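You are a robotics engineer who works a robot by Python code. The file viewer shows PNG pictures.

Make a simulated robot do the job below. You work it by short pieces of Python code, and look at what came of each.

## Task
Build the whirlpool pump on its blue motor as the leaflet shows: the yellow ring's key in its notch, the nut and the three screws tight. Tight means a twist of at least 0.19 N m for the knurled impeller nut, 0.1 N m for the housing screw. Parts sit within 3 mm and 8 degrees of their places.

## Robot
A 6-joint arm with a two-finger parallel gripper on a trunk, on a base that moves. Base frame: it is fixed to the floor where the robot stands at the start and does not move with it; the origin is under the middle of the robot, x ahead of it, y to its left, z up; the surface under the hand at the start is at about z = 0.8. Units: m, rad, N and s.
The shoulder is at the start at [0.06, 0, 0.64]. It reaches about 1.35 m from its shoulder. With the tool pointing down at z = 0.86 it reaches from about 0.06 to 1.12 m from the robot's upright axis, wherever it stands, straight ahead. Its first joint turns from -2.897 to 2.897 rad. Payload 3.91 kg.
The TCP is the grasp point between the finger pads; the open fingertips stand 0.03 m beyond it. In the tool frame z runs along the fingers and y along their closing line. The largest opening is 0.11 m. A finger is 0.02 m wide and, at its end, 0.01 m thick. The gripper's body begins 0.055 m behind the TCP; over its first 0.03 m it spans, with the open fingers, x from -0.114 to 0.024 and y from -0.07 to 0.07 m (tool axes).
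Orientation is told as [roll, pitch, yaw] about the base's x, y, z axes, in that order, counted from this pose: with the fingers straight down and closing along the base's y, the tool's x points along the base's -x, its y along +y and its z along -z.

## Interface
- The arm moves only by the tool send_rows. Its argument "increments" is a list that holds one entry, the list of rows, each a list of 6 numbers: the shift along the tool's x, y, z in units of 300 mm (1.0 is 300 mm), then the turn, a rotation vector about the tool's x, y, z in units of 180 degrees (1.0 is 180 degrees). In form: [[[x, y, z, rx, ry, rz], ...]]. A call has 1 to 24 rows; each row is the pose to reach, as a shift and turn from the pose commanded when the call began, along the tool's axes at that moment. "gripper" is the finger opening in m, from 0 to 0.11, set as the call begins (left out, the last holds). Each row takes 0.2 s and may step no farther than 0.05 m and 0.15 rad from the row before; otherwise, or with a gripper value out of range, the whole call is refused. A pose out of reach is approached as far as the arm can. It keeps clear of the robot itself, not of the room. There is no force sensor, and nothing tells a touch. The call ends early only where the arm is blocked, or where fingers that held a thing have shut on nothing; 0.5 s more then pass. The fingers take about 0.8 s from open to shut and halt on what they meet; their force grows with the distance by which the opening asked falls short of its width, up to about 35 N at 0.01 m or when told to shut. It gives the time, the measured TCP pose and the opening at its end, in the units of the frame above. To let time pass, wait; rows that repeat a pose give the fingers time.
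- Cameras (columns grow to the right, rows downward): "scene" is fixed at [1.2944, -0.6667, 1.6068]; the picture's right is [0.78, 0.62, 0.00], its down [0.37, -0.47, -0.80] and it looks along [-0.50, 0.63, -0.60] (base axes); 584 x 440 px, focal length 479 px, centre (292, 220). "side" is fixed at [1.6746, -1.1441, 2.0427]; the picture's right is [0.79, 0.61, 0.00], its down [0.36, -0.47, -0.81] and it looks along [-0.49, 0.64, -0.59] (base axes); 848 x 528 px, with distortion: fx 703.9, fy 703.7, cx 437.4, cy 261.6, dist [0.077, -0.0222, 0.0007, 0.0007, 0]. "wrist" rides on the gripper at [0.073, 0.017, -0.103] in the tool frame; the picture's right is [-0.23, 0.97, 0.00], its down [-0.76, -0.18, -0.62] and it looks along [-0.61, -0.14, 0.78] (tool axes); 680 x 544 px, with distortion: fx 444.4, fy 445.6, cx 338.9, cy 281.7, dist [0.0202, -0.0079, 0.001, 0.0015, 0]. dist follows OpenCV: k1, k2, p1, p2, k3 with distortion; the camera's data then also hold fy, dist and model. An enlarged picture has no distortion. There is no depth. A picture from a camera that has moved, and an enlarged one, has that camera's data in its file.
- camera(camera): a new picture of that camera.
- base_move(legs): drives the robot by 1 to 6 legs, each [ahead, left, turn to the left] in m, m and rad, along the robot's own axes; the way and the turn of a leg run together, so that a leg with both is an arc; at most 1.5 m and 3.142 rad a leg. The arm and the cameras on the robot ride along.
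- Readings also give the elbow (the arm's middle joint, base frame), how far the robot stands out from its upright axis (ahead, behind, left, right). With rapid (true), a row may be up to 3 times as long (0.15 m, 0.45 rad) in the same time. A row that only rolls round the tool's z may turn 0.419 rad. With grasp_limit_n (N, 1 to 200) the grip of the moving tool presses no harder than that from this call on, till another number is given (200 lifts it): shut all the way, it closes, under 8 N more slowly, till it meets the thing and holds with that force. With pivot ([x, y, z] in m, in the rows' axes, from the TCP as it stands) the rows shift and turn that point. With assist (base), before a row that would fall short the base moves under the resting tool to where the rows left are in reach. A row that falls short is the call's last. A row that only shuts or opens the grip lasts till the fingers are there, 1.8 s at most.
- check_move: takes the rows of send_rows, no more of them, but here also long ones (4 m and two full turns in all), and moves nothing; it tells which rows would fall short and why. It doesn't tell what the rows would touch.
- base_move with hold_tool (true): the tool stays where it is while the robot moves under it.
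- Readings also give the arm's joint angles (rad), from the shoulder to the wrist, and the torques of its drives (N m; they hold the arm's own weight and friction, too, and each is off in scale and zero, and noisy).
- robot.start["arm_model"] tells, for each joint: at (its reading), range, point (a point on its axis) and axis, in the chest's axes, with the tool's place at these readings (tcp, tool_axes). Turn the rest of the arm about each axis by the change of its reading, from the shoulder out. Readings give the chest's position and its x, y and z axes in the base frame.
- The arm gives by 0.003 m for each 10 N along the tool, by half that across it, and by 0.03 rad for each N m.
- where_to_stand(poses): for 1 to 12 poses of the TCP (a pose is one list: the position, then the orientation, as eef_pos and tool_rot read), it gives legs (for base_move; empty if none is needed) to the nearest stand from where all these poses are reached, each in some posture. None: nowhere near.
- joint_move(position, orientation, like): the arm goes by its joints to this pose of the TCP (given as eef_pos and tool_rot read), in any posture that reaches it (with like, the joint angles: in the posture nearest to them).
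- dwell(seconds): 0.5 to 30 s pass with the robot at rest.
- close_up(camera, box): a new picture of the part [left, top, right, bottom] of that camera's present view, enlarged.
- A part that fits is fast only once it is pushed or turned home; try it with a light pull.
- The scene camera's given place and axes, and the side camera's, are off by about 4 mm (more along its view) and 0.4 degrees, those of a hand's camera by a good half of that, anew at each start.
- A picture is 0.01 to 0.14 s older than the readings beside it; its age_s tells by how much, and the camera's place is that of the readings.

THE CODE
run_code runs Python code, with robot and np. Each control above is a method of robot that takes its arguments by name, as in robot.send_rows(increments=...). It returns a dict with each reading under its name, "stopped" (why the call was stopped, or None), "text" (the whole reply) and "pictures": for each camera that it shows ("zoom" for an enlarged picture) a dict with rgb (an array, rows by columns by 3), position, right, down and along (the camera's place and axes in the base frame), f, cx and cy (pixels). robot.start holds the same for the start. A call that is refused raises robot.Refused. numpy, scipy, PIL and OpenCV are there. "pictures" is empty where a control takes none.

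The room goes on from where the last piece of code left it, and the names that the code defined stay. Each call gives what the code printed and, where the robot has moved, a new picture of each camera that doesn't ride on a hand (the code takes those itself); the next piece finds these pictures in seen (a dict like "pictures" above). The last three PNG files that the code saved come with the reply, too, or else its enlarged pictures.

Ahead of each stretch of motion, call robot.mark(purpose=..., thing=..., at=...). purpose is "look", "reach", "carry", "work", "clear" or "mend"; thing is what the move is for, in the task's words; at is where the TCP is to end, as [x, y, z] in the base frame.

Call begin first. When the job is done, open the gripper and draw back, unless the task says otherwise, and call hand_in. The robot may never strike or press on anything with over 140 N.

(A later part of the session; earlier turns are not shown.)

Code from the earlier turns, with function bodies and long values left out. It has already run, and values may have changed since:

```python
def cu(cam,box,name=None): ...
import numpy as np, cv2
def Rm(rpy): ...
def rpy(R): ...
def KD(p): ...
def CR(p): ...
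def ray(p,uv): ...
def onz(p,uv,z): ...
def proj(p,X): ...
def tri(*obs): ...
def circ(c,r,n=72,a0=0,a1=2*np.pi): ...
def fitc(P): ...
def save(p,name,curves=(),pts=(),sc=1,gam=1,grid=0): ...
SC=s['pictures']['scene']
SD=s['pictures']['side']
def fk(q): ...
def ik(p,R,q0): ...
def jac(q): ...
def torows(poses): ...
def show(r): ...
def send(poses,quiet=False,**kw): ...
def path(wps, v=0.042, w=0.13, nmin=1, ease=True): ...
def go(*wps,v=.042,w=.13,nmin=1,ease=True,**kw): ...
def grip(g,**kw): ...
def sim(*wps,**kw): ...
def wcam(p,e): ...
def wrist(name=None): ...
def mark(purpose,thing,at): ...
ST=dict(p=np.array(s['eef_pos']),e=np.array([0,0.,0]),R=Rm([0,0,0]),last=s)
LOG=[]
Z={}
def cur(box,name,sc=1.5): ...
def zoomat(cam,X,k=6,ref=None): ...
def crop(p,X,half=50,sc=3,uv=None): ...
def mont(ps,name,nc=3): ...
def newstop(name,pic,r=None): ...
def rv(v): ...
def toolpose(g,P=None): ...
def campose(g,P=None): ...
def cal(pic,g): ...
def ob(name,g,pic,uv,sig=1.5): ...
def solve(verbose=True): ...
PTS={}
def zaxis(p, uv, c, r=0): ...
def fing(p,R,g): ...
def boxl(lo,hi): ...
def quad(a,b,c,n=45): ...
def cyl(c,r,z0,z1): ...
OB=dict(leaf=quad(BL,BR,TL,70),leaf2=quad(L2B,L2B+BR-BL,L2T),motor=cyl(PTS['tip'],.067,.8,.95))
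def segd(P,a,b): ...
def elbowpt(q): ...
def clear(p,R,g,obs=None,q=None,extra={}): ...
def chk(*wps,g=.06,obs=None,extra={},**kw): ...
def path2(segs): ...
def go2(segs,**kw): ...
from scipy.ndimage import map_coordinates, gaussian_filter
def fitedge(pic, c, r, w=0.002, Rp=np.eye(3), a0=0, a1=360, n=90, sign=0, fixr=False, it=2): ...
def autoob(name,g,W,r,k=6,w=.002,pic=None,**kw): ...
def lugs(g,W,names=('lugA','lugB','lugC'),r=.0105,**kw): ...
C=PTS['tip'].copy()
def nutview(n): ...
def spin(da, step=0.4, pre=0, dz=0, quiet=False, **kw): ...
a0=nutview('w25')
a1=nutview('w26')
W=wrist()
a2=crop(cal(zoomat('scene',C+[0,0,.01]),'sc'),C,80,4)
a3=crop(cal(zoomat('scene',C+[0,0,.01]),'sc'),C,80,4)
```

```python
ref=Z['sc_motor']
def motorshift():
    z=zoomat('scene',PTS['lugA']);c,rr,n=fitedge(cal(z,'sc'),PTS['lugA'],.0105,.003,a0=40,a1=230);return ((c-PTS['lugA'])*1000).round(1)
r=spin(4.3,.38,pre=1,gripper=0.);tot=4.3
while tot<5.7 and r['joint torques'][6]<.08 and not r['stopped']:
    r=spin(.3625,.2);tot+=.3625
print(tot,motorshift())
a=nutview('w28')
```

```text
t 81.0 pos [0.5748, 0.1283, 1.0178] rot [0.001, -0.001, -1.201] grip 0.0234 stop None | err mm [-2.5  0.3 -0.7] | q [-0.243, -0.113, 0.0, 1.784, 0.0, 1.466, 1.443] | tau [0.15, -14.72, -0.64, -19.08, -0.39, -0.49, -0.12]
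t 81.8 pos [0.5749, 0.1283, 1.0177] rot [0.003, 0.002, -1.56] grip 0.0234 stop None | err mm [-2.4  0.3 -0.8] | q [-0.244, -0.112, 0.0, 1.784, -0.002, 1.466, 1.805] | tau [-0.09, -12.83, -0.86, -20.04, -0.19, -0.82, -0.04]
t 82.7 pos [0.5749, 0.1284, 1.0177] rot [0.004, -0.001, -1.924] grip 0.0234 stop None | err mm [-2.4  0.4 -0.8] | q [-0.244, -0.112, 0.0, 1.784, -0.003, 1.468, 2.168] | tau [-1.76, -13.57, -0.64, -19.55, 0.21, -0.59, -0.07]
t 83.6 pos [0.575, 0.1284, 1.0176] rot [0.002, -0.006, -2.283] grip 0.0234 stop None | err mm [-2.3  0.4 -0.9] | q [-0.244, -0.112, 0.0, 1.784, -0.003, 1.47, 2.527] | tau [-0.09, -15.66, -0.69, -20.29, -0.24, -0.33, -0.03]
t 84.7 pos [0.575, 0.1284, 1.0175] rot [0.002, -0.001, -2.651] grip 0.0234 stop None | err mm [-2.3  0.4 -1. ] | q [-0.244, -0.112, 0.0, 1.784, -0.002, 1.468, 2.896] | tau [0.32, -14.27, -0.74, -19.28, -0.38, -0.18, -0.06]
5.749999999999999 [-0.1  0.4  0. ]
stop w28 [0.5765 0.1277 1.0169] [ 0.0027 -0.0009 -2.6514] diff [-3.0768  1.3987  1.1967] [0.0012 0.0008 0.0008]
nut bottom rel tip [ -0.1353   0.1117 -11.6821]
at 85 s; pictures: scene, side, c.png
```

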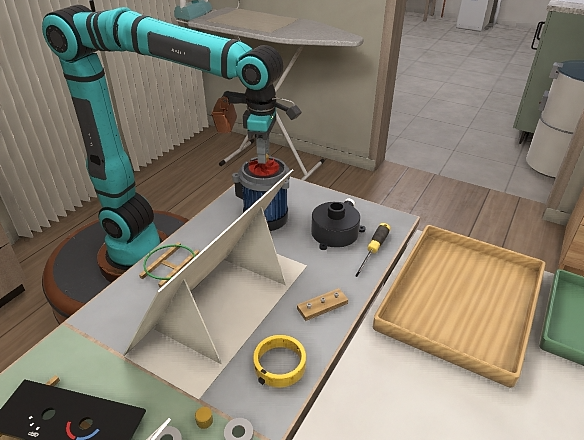

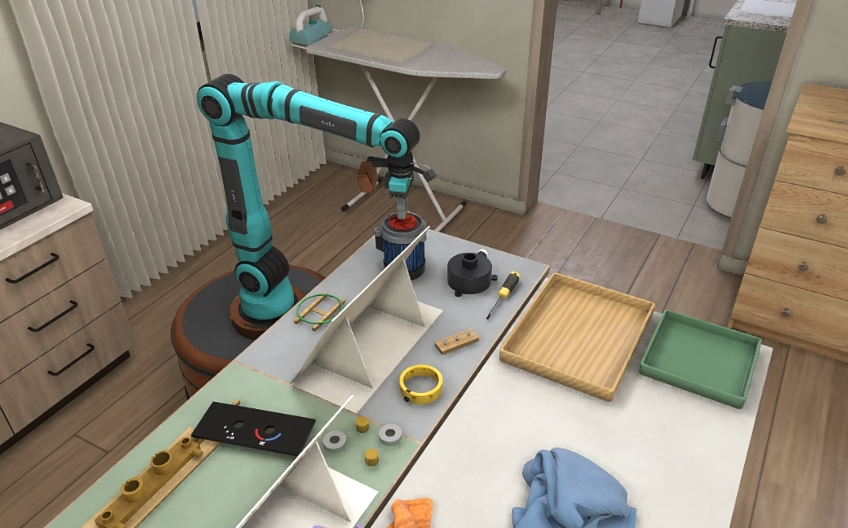

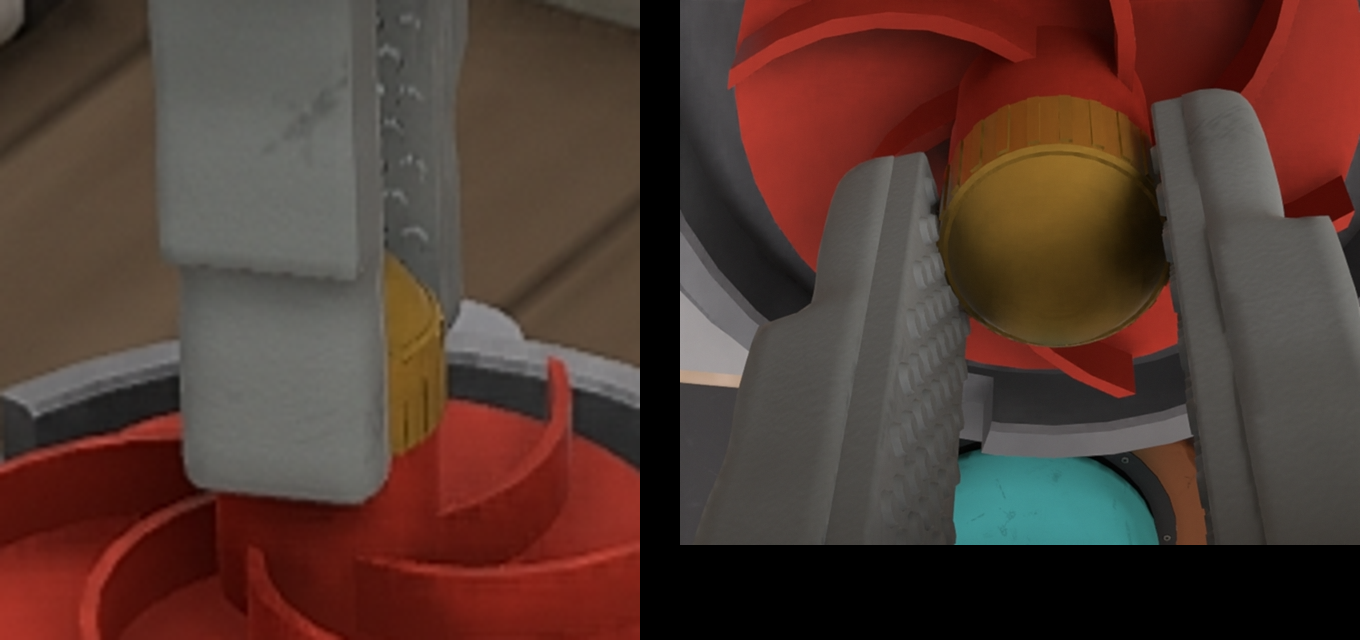

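```python
r=spin(-4.1,.415,pre=1,gripper=.037)
r=spin(.8,.3,pre=1,gripper=0.);tot=.8
while tot<3.9 and r['joint torques'][6]<.06 and not r['stopped']:
    r=spin(.4,.2);tot+=.4
print(tot,motorshift())
a=nutview('w29')
```

```text
t 87.8 pos [0.5762, 0.1272, 1.0189] rot [0.002, -0.002, 1.451] grip 0.0375 stop None | err mm [-1.1 -0.8  0.4] | q [-0.241, -0.112, 0.0, 1.782, 0.0, 1.471, -1.211] | tau [-0.56, -14.06, -0.69, -17.45, 0.0, -0.21, 0.0]
t 89.5 pos [0.576, 0.1268, 1.0196] rot [0.004, 0.003, 0.649] grip 0.0233 stop None | err mm [-1.3 -1.2  1.1] | q [-0.243, -0.112, 0.0, 1.782, 0.002, 1.471, -0.408] | tau [0.73, -12.89, -0.69, -17.86, -0.32, -0.39, -0.17]
t 90.3 pos [0.5759, 0.1268, 1.0195] rot [0.0, 0.002, 0.247] grip 0.0233 stop None | err mm [-1.4 -1.2  1. ] | q [-0.243, -0.112, 0.0, 1.782, 0.002, 1.47, -0.005] | tau [-0.2, -13.65, -0.62, -17.42, -0.5, -0.48, -0.04]
t 91.2 pos [0.5759, 0.1268, 1.0194] rot [0.003, 0.001, -0.152] grip 0.0233 stop None | err mm [-1.4 -1.2  0.9] | q [-0.241, -0.112, 0.0, 1.784, 0.003, 1.47, 0.393] | tau [0.53, -14.66, -0.75, -18.98, -0.28, -0.51, -0.1]
t 92.1 pos [0.5759, 0.1268, 1.0193] rot [0.005, 0.004, -0.551] grip 0.0233 stop None | err mm [-1.4 -1.2  0.8] | q [-0.241, -0.113, 0.0, 1.784, 0.005, 1.468, 0.792] | tau [0.29, -14.67, -0.72, -19.16, -0.25, -0.5, -0.07]
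t 93.0 pos [0.576, 0.1269, 1.0193] rot [-0.001, 0.004, -0.938] grip 0.0233 stop None | err mm [-1.3 -1.1  0.8] | q [-0.241, -0.112, 0.0, 1.782, 0.003, 1.471, 1.18] | tau [0.26, -14.12, -0.67, -19.27, -0.47, -0.4, 0.16]
2.4 [-0.1  0.4  0. ]
stop w29 [0.5763 0.128  1.0182] [-0.0011  0.0043 -0.9382] diff [-0.6596 -2.1751  2.211 ] [-0.0003 -0.0005  0.0003]
nut bottom rel tip [ -0.3344   0.3472 -10.3892]
at 93 s; pictures: scene, side, c.png
```

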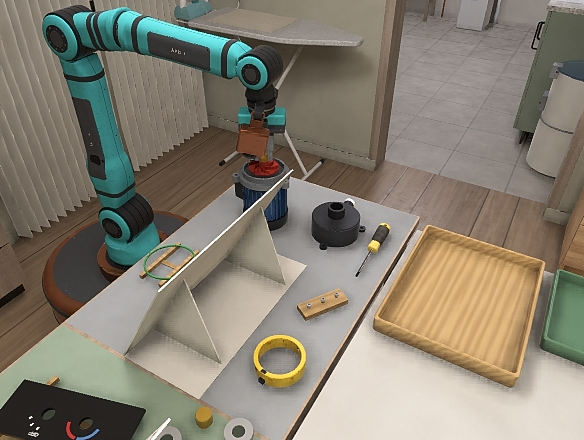

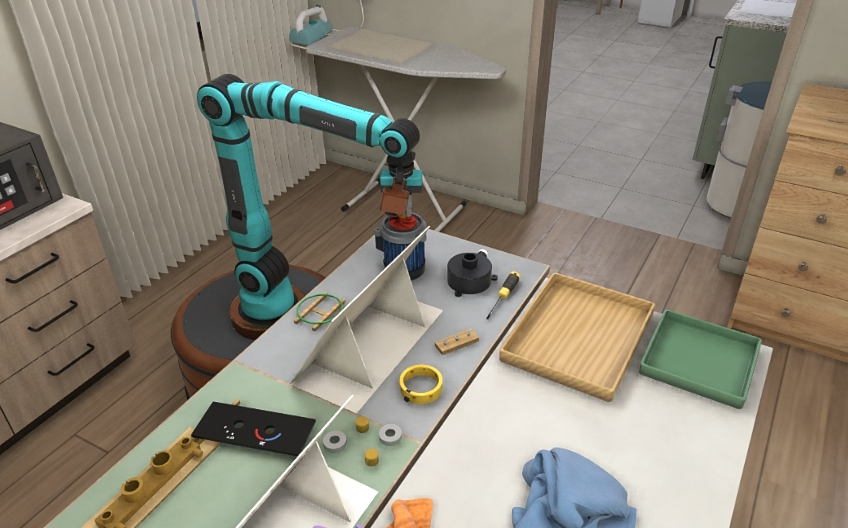

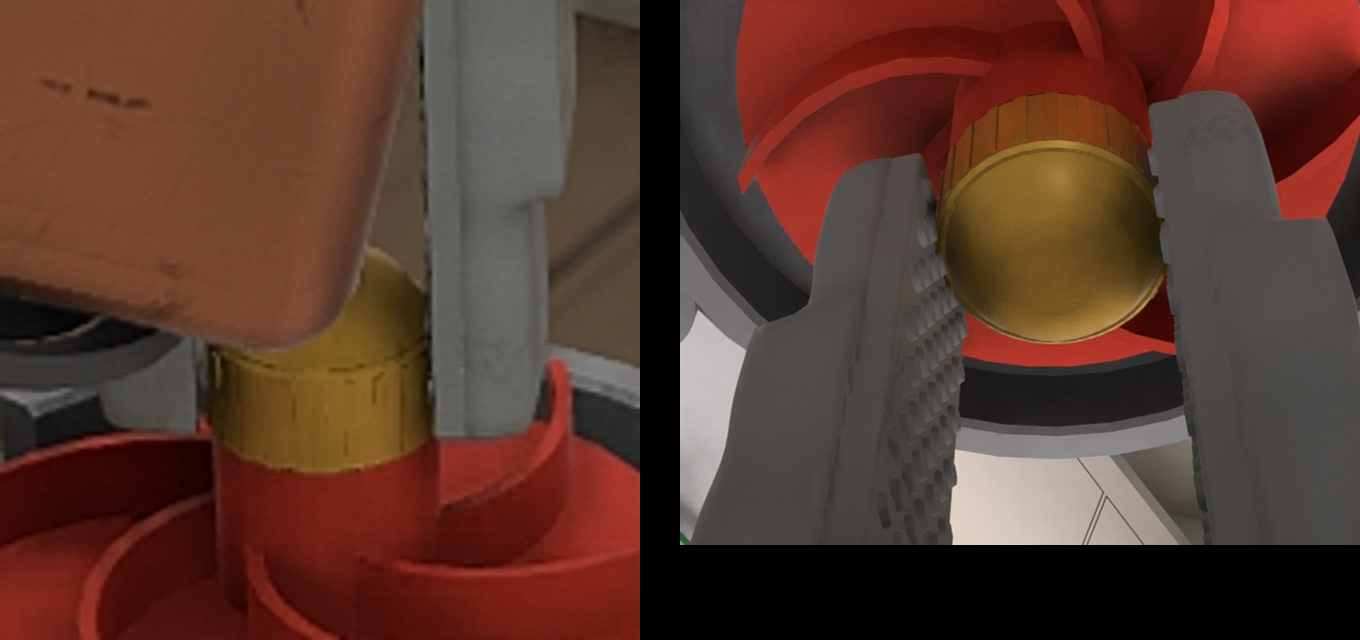

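```python
W0n=zoomat('wrist',toolpose('w29')[0]-[0,0,.022],5,wrist())
r=spin(.13,.07)
W1n=zoomat('wrist',toolpose('w29')[0]-[0,0,.022],5,wrist())
print(ST['e'],motorshift());mont([W0n,W1n],'a.png')
RG=np.array([.912,-.228,.83])
a=zoomat('scene',RG);b=zoomat('side',RG);Z['sc_ring']=a;Z['sd_ring']=b
save(a,'b.png',sc=2)
```

```text
t 93.9 pos [0.5764, 0.1264, 1.0193] rot [-0.006, -0.002, -1.074] grip 0.0238 stop None | err mm [-0.9 -1.6  0.8] | q [-0.244, -0.11, 0.0, 1.782, -0.003, 1.473, 1.318] | tau [-1.03, -13.29, -0.7, -19.83, 0.04, -0.81, 0.16]
[ 0.    0.   -1.08] [-0.   0.3  0. ]
at 94 s; pictures: scene, side, a.png, b.png
```

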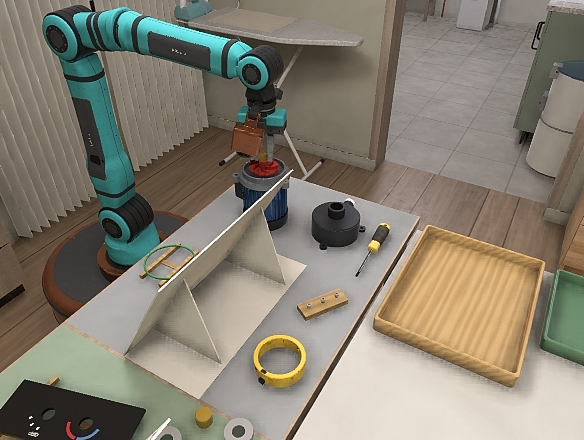

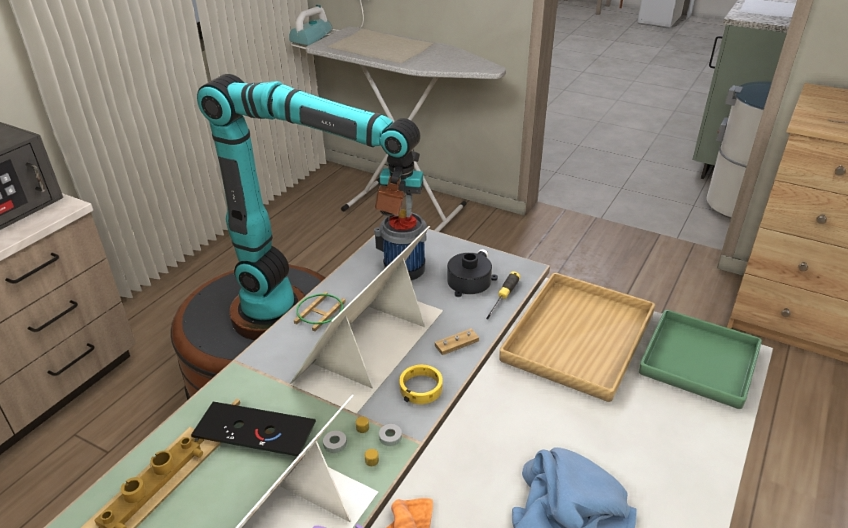

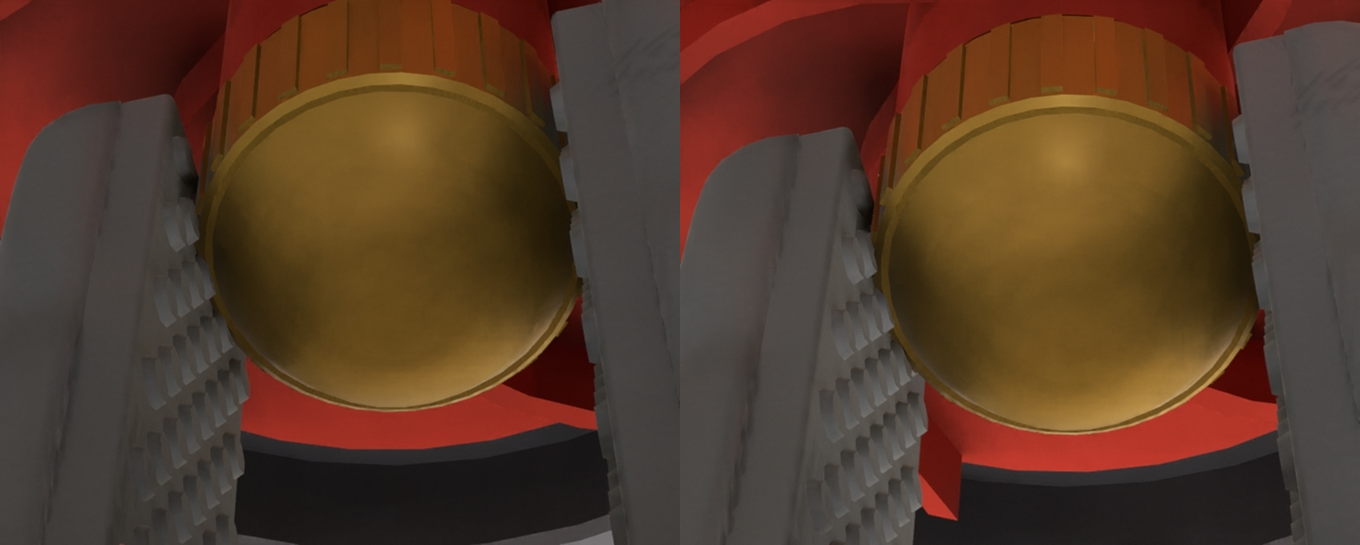

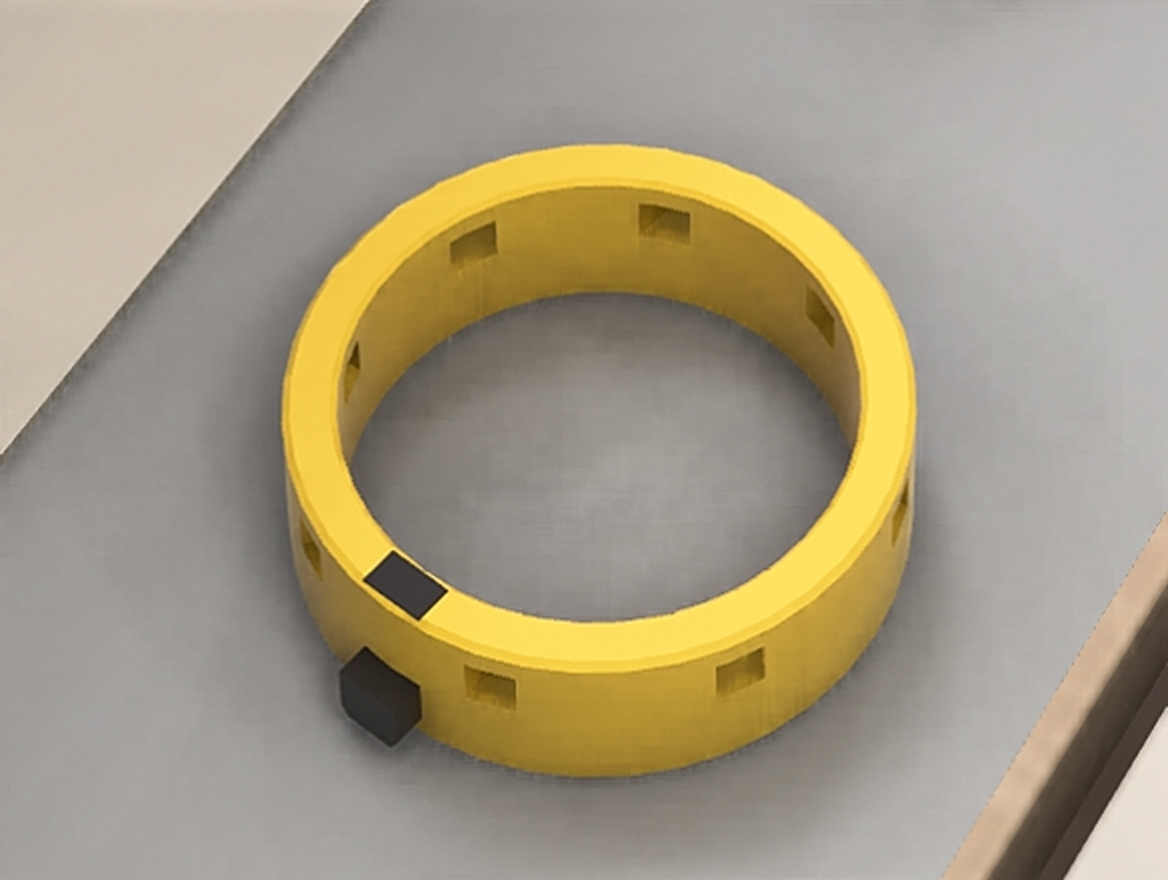

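```python
r=spin(.3,.15)
W2n=zoomat('wrist',toolpose('w29')[0]-[0,0,.022],5,wrist())
print(ST['e'],motorshift());mont([W1n,W2n],'a.png')
print('idle tau7',np.mean([l['joint torques'][6] for l in LOG[:30]]),np.std([l['joint torques'][6] for l in LOG[:30]]))
q=cal(Z['sc_ring'],'sc')
for zt in(.829,.831,.833):
    c,rr,e=fitc([onz(q,np.array(u)/2,zt) for u in[(282,410),(917,410),(600,144),(600,672)]])
    print(zt,c,rr,zaxis(q,(300,777/2),c,rr))
```

```text
t 94.7 pos [0.576, 0.1269, 1.0197] rot [-0.003, -0.003, -1.378] grip 0.0237 stop None | err mm [-1.3 -1.1  1.2] | q [-0.244, -0.11, 0.0, 1.782, -0.003, 1.471, 1.621] | tau [-1.26, -13.81, -0.61, -19.53, 0.06, -0.74, -0.06]
[ 0.    0.   -1.38] [-0.1  0.5  0. ]
idle tau7 -0.06566666666666668 0.024857370916669543
0.829 [ 0.9153 -0.2197] 0.051218753952622154 (np.float64(0.8012510452559353), np.float64(0.05121875395262188))
0.831 [ 0.9163 -0.2208] 0.05108658678703495 (np.float64(0.8033226499009684), np.float64(0.05108658678703497))
0.833 [ 0.9173 -0.2219] 0.05095441962145548 (np.float64(0.8053942545460132), np.float64(0.05095441962145578))
at 95 s; pictures: scene, side, a.png
```

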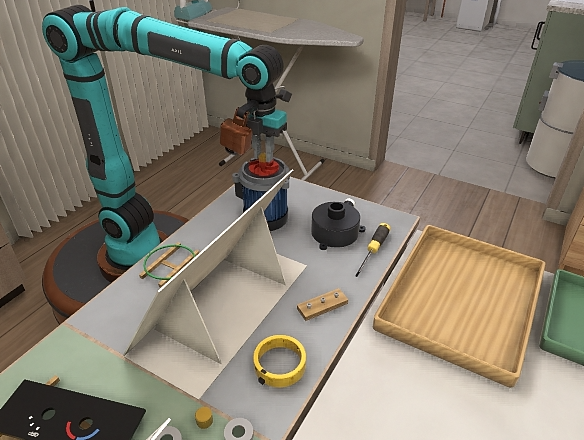

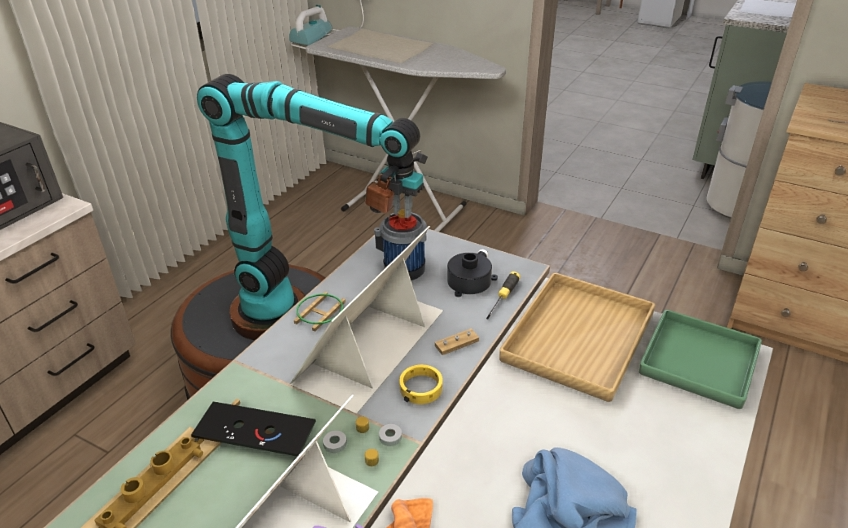

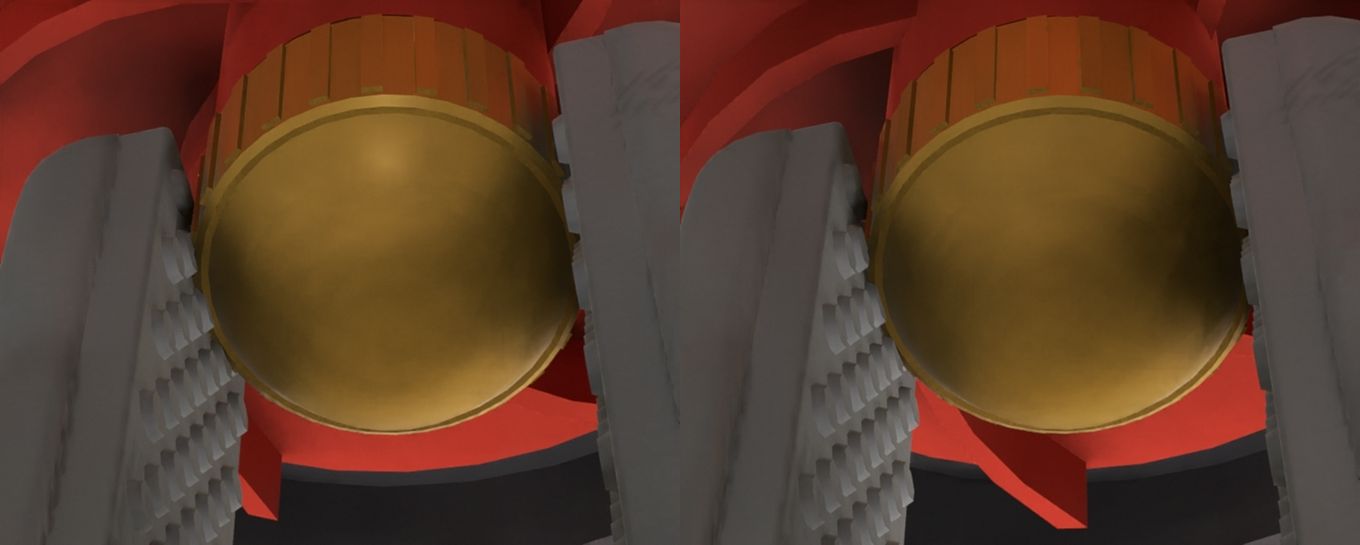

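```python
bx=[280,160,416,269]
A=cu('wrist',bx);S0=crop(cal(zoomat('scene',C),'sc'),C,50,5)
r=spin(.1,.1)
B=cu('wrist',bx);S1=crop(cal(zoomat('scene',C),'sc'),C,50,5)
def ribs(P):
    q=cal(P,'tool');c,rr,n=fitedge(q,[0,0,.0215],.0118,.001)
    t=np.radians(np.linspace(-35,60,381));u=proj(q,c+np.c_[.0126*np.cos(t),.0126*np.sin(t),0*t+.005])
    return map_coordinates(gaussian_filter(P['rgb'][...,0].astype(float),1),[u[:,1],u[:,0]],order=1),c
mont([A['rgb'][:200],B['rgb'][:200]],'a.png',1);mont([S0,S1],'b.png')
```

```text
t 95.4 pos [0.5761, 0.1268, 1.0198] rot [-0.004, -0.002, -1.476] grip 0.0232 stop None | err mm [-1.2 -1.2  1.3] | q [-0.244, -0.11, 0.0, 1.78, -0.002, 1.473, 1.719] | tau [-1.02, -13.98, -0.79, -19.2, 0.23, -0.72, 0.01]
at 95 s; pictures: scene, side, a.png, b.png
```

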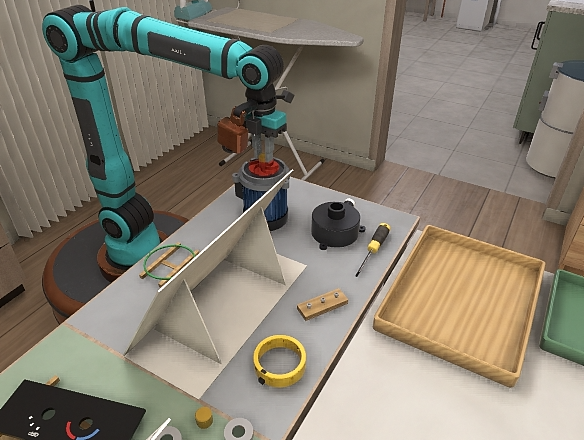

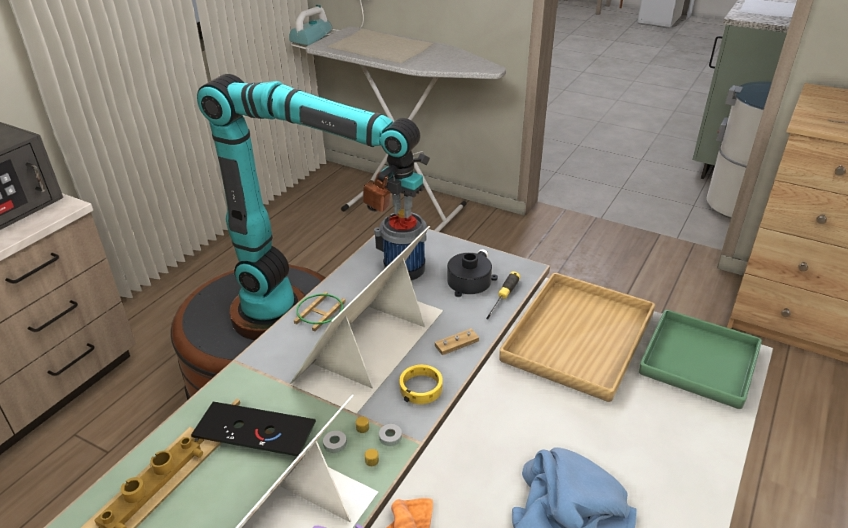

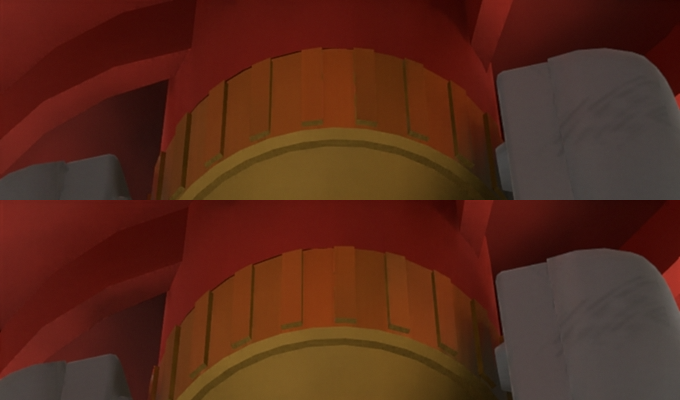

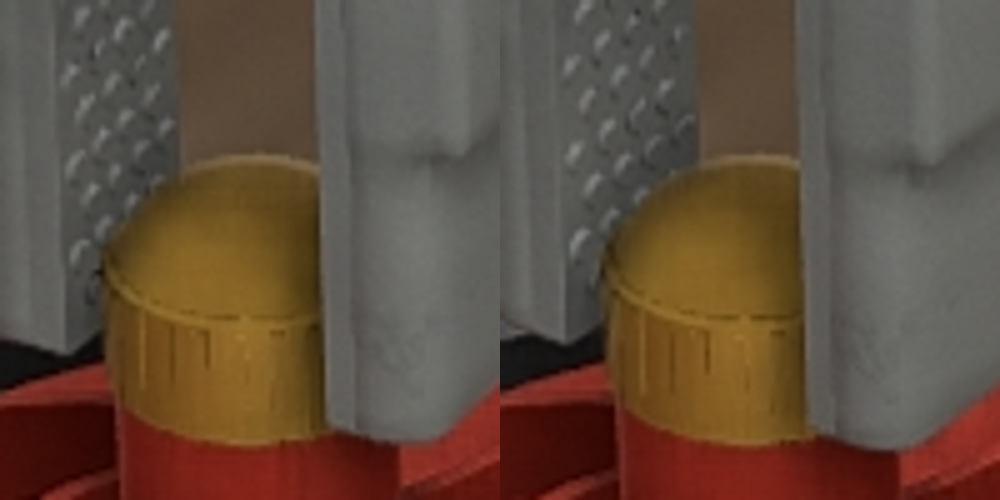

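```python
q=cal(Z['sc_ring'],'sc');zt=.828
c,rr,n=fitedge(q,[.9148,-.2192,zt],.0425,.002,a0=-130,a1=20);print(c,rr,n)
c2,rr,n=fitedge(q,[.9148,-.2192,zt],.0505,.002,a0=40,a1=215);print(c2,rr,n)
RG=np.array([.9148,-.2192,zt]);k=onz(q,(405/2,585/2),zt)-RG;keyA=np.arctan2(k[1],k[0]);print(np.degrees(keyA))
for yaw in(1.5,):
  for tilt in([0,0],[0,.15],[0,.3],[0,-.15]):
    R=rv([tilt[0],tilt[1],0])@Rm([0,0,yaw]);p=RG+[0,0,-.006]-R@[0,0,.024];qq,_=ik(p,R,ST['last']['joint angles'])
    print(tilt,qq,elbowpt(qq),clear(p,R,.11,['leaf'],qq))
qq=ST['last']['joint angles'];p,R=fk(qq);E=elbowpt(qq);Wp=p+R@[0,0,-.206];d=(Wp-E)/np.linalg.norm(Wp-E);n1=np.cross(d,[0,0,1]);n1/=np.linalg.norm(n1);n2=np.cross(d,n1)
t=np.linspace(0,6.3,50)
a=zoomat('scene',Wp-.13*d,3);save(cal(a,'sc'),'a.png',[Wp-s_*d+.045*(np.outer(np.cos(t),n1)+np.outer(np.sin(t),n2)) for s_ in(.08,.14,.2,.26)],sc=2)
```

```text
[ 0.9149 -0.2194  0.828 ] 0.042175827481251586 60
[ 0.9149 -0.2192  0.828 ] 0.05125275934247743 60
-91.41871381367199
[0, 0] [ 0.2504  0.5292  0.      1.2679 -0.0006  1.3449 -1.7502] [ 0.5635 -0.1294  1.1343] [(-0.0335, 'forearm', 'leaf'), (0.0715, 'wrist', 'leaf'), (0.089, 'brown', 'table')]
[0, 0.15] [ 0.2411  0.5935  0.      1.1665 -0.0363  1.5277 -1.7368] [ 0.5941 -0.132   1.1183] [(-0.0346, 'forearm', 'leaf'), (0.082, 'brown', 'table'), (0.0892, 'body', 'table')]
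[0, 0.3] [ 0.2327  0.6617  0.      1.0642 -0.0694  1.7081 -1.732 ] [ 0.6248 -0.1345  1.0981] [(-0.043, 'forearm', 'leaf'), (0.0736, 'brown', 'table'), (0.0779, 'body', 'table')]
[0, -0.15] [ 0.2604  0.4698  0.      1.3675  0.0414  1.1599 -1.7741] [ 0.5337 -0.1268  1.1463] [(-0.0397, 'forearm', 'leaf'), (0.0381, 'wrist', 'leaf'), (0.0641, 'neck', 'leaf')]
at 95 s; pictures: a.png
```

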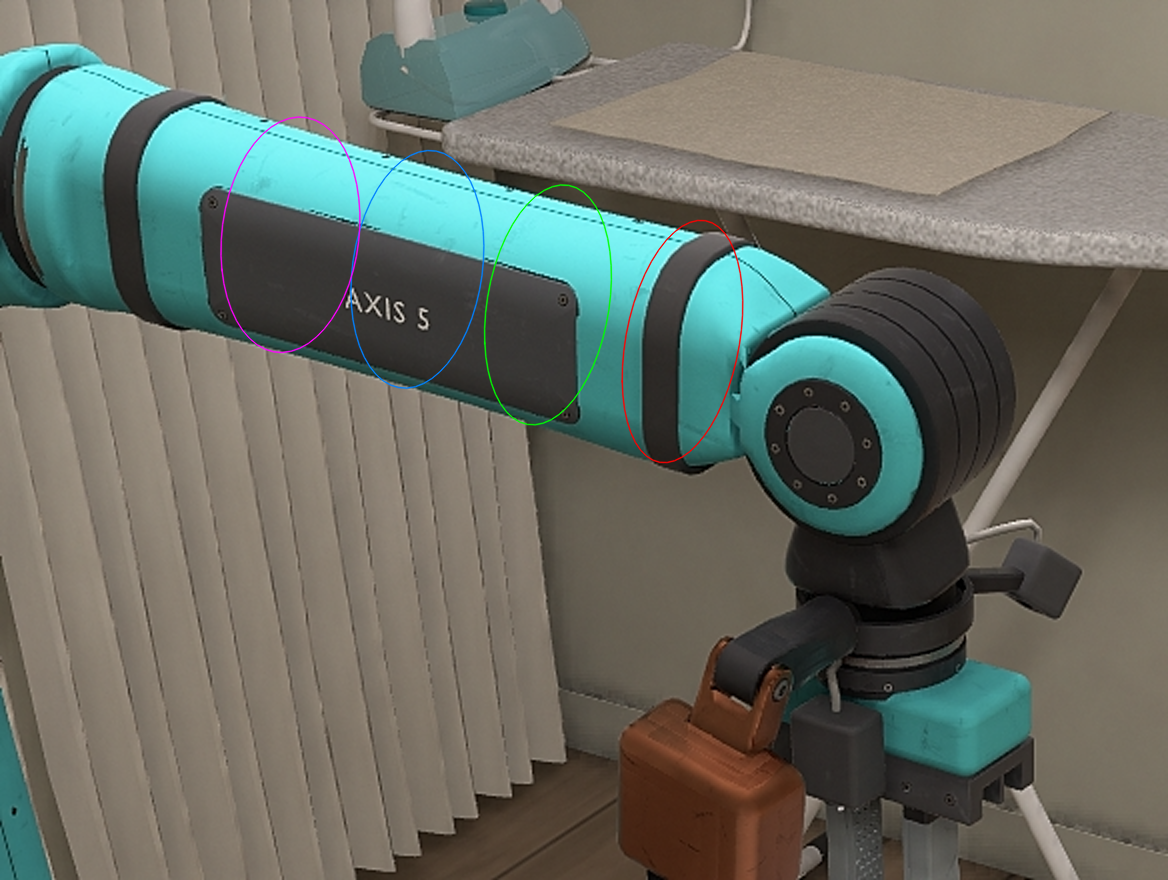

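```python
sc=cal(SC,'sc');sd=cal(SD,'sd')
print('table',[onz(sc,u,.8).round(3).tolist() for u in[(421,216),(300,179),(236,183),(66,320)]],onz(cal(W,'w27'),(218,318),.8))
print('board feet',[onz(sc,u,0.01).round(2).tolist() for u in[(323,161),(221,163),(251,142)]])
print('wall',[onz(sc,u,0).round(2).tolist() for u in[(210,126),(300,150),(372,171),(386,160)]],'threshold',[onz(sd,u,0).round(2).tolist() for u in[(540,202),(718,258)]])
print('board top',[[onz(sd,u,z).round(2).tolist() for u in[(505,72),(400,78),(300,55)]] for z in(.85,)],tri((sc,(363,41)),(sd,(505,72))))
print('other table',[onz(sd,u,.8).round(2).tolist() for u in[(549,275),(772,348)]],'dresser',onz(sd,(731,325),0))
a=cu('side',[300,130,620,330],'a.png')
```

```text
table [[0.909, 0.407, 0.8], [0.526, 0.347, 0.8], [0.387, 0.205, 0.8], [0.479, -0.421, 0.8]] [0.3871 0.3083 0.8   ]
board feet [[-0.25, 1.6, 0.01], [-0.75, 1.17, 0.01], [-0.79, 1.5, 0.01]]
wall [[-1.21, 1.51, -0.0], [-0.46, 1.64, 0.0], [0.06, 1.71, 0.0], [0.06, 1.89, 0.0]] threshold [[0.07, 1.89, 0.0], [1.04, 1.95, 0.0]]
board top [[[0.03, 1.51, 0.85], [-0.31, 1.17, 0.85], [-0.87, 1.1, 0.85]]] (array([0.051 , 1.471 , 0.8672]), [0.0005946382288989983, 0.000594638228899135])
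other table [[0.93, 0.36, 0.8], [1.53, 0.43, 0.8]] dresser [1.2557 1.4902 0.    ]
at 95 s; pictures: a.png
```

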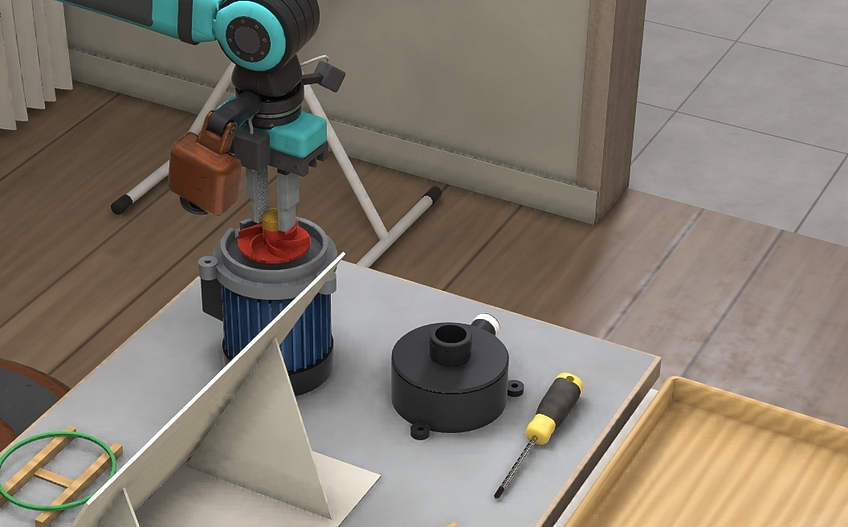

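```python
b0=ST['p'].copy();up=np.array([.57,.14,1.13])
mark('clear','knurled impeller nut',up)
P,e=path([(b0+[0,0,.04],[0,0,-1.1]),(up,[0,0,-.3])],w=.145)
r=send([(b0,ST['R'])]+P,gripper=.11);ST['e']=e
mark('reach','yellow ring',[.82,.2,1.13])
r=robot.base_move(legs=[[-.05,.32,0],[0,.425*np.pi/2,-np.pi/2],[-.03,.305,0]])
print(r['text']);ST['last']=r;ST['p']=np.array(r['eef_pos']);ST['e']=np.array(r['tool_rot']);ST['R']=Rm(ST['e'])
W=wrist('a.png');newstop('b0',W)
```

```text
t 98.7 pos [0.568, 0.1407, 1.1299] rot [-0.004, 0.001, -0.299] grip 0.1099 stop None | err mm [-2.   0.7 -0.1] | q [-0.271, -0.101, 0.0, 1.567, -0.003, 1.674, 0.571] | tau [-0.28, -14.21, -0.75, -17.44, -0.12, -0.2, -0.04]
clock: 106.2
eef_pos: [0.7856, 0.1639, 1.1309]
tool_rot: [-0.005, -0.001, -1.916]
grip_width: 0.1099
joint angles: [-0.269, -0.103, 0.0, 1.569, -0.003, 1.674, 0.569]
joint torques: [1.53, -13.73, -0.84, -17.21, -0.31, -0.28, -0.09]
elbow: [0.6625, 0.6923, 1.2318]
robot x, y, heading: [0.6686, 0.7359, -1.612]
stands out: [0.693, 0.305, 0.305, 0.305]
chest position: [0.6687, 0.6756, 0.6393]
chest axes: [[-0.0425, -0.9991, -0.002], [0.9991, -0.0425, -0.0026], [0.0025, -0.0021, 1.0]]
cut short: leg 2
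stop b0 [0.7861 0.1635 1.1307] [-0.0047 -0.0012 -1.9152] diff [-1.0194  0.8852  0.4214] [ 0.0006  0.0004 -0.0015]
at 106 s; pictures: scene, side, a.png
```

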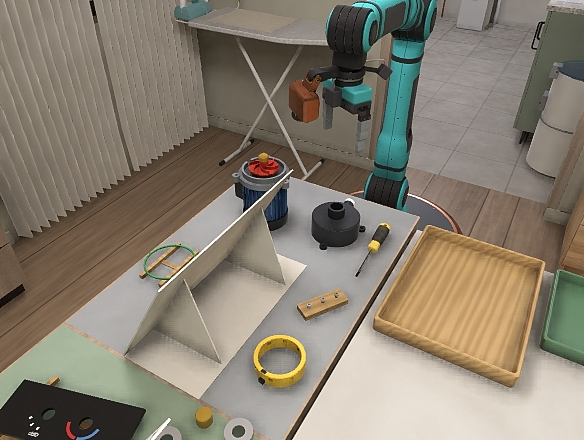

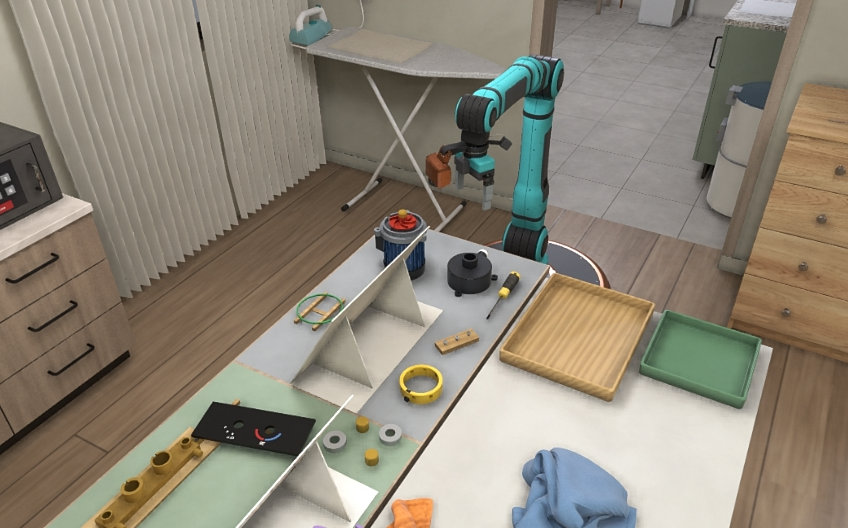

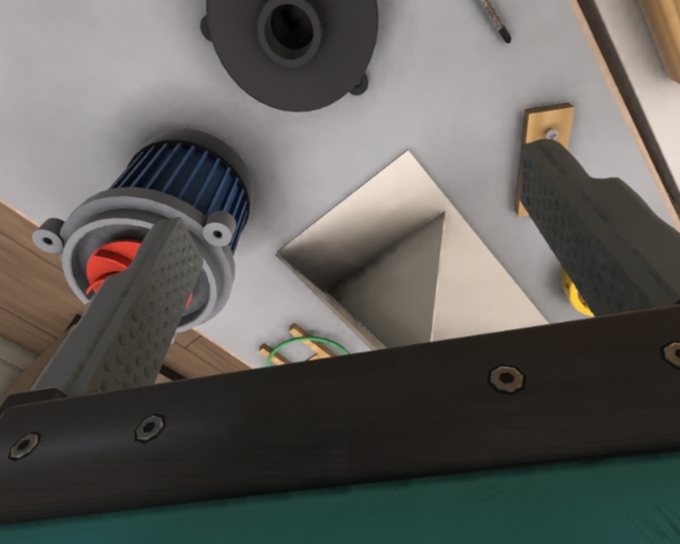

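```python
print({k:v for k,v in r.items() if k in('stopped','cut short')},motorshift())
lugs('b0',W,('lugB','lugC'),w=.004)
z1=autoob('inlet','b0',W,.0155,k=4,w=.003)
z2=zoomat('wrist',PTS['s3'],6,cal(W,'b0'));Z['b0_s3']=z2
z3=cu('wrist',[440,0,553,90]);Z['b0_tip']=z3
save(cal(z2,'b0'),'a.png',[circ(PTS['s3'],.004)],[PTS['blk']]);save(z3,'b.png',gam=.6)
Z['b0_h']=cu('wrist',[190,0,390,160]);save(Z['b0_h'],'c.png',gam=.6)
```

```text
{'stopped': None, 'cut short': 'leg 2'} [-0.1  0.4  0. ]
lugB b0 shift mm [-1.82  0.27  0.  ] r 10.58 n 81
lugC b0 shift mm [-1.98  0.36  0.  ] r 10.58 n 85
inlet b0 shift mm [-0.6   0.38  0.  ] r 16.93 n 83
at 106 s; pictures: a.png, b.png, c.png
```

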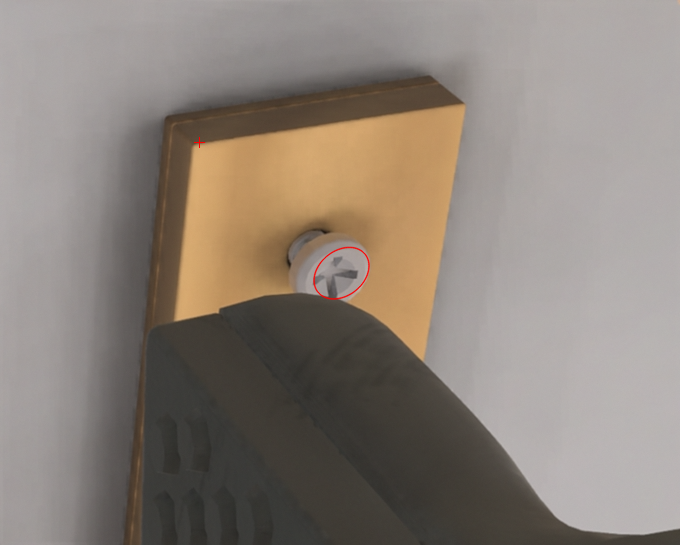

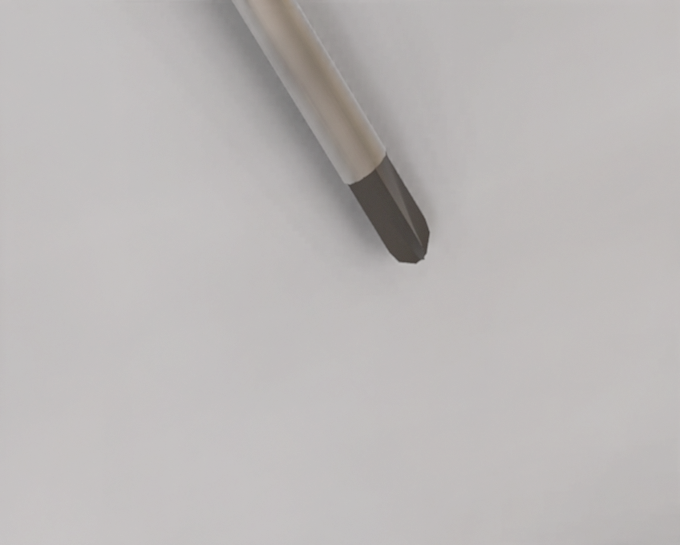

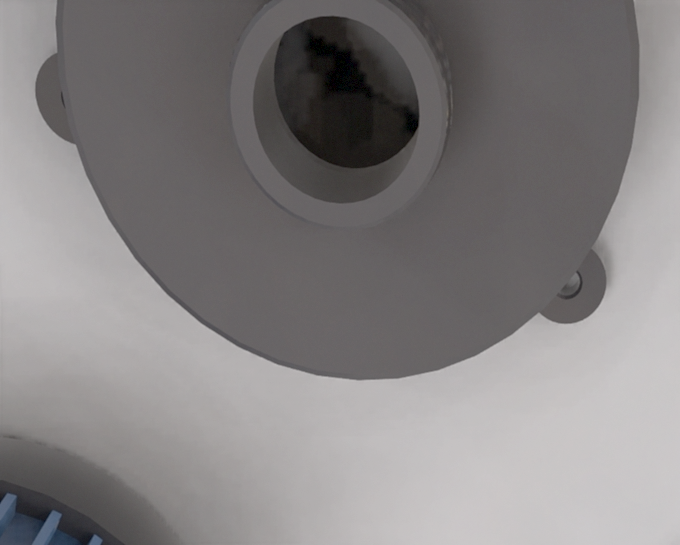

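```python
ob('blk','b0',z2,(194,143));ob('s3','b0',z2,(335,276));solve(['tip','inlet','s3','s2'])
OB['hous']=np.vstack([cyl(PTS['inlet'],.064,.8,.86),cyl(PTS['inlet'],.023,.86,.885)]);OB['shaft']=cyl(C,.0125,.95,1.004)
g1=tri((cal(W,'b0'),(444,212)),(sc,(286,286)))[0];g2=tri((sd,(404,261)),(sc,(261,207)))[0];print(g1,g2)
eR=np.array([0,0,keyA]);preR=RG+[0,0,.0297+.015];gR=RG+[0,0,.0297-.011]
wp=[([.87,-.03,1.07],[0,0,-1.75]),(preR+[0,0.005,.05],eR),(preR,eR)]
P=chk(*wp,(gR,eR),g=.11,v=.045)
mark('reach','yellow ring',gR)
r=go(*wp,v=.045)
W=wrist('a.png');newstop('b1',W)
Z['b1']=zoomat('wrist',RG,1.8,cal(W,'b1'));q=cal(Z['b1'],'b1')
c,rr,n=fitedge(q,RG,.0512,.003);print(c,rr,n);save(q,'b.png',[circ(c,rr)],sc=2)
```

```text
rms 0.24679724757015664 []
mount [ 0.0041 -2.2164  1.2047 -4.6207 -2.6764 -4.3578] +- [0.36 0.14 1.26 1.41 0.83 0.79]
inlet [0.7612 0.1964 0.8847] [0.4 0.4 1.4]
s2 [ 0.8906 -0.0403  0.8236] [0.5 0.5 1.4]
s3 [ 0.9045 -0.0084  0.8238] [0.4 0.5 1.4]
tip [0.5764 0.1276 0.9973] [0.2 0.2 1.3]
[ 0.7859 -0.0429  0.8005] [ 0.786  -0.1158  1.0648]
14 rows; qmin [-0.32 -0.06  0.    0.98 -0.    1.41  0.29] qmax [-0.28  0.62  0.    1.54  0.    1.67  0.56] clear [(0.0392, 'f-t', 'leaf', 3), (0.0433, 'f-b', 'leaf', 4), (0.0468, 'f-t', 'leaf', 2)]
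t 109.3 pos [0.9158, -0.2198, 0.8734] rot [-0.002, 0.001, -1.598] grip 0.1099 stop None | err mm [ 1.  -0.6  0.7] | q [-0.314, 0.606, 0.0, 1.08, 0.0, 1.452, 0.298] | tau [-0.83, -44.02, -0.61, -17.89, -0.23, -0.29, -0.06]
stop b1 [ 0.9159 -0.2195  0.8728] [-0.0008  0.002  -1.5985] diff [-0.2098 -0.6056  1.1199] [-0.0018  0.0026  0.001 ]
[ 0.9148 -0.22    0.828 ] 0.051332894379554586 53
at 109 s; pictures: scene, side, a.png, b.png
```

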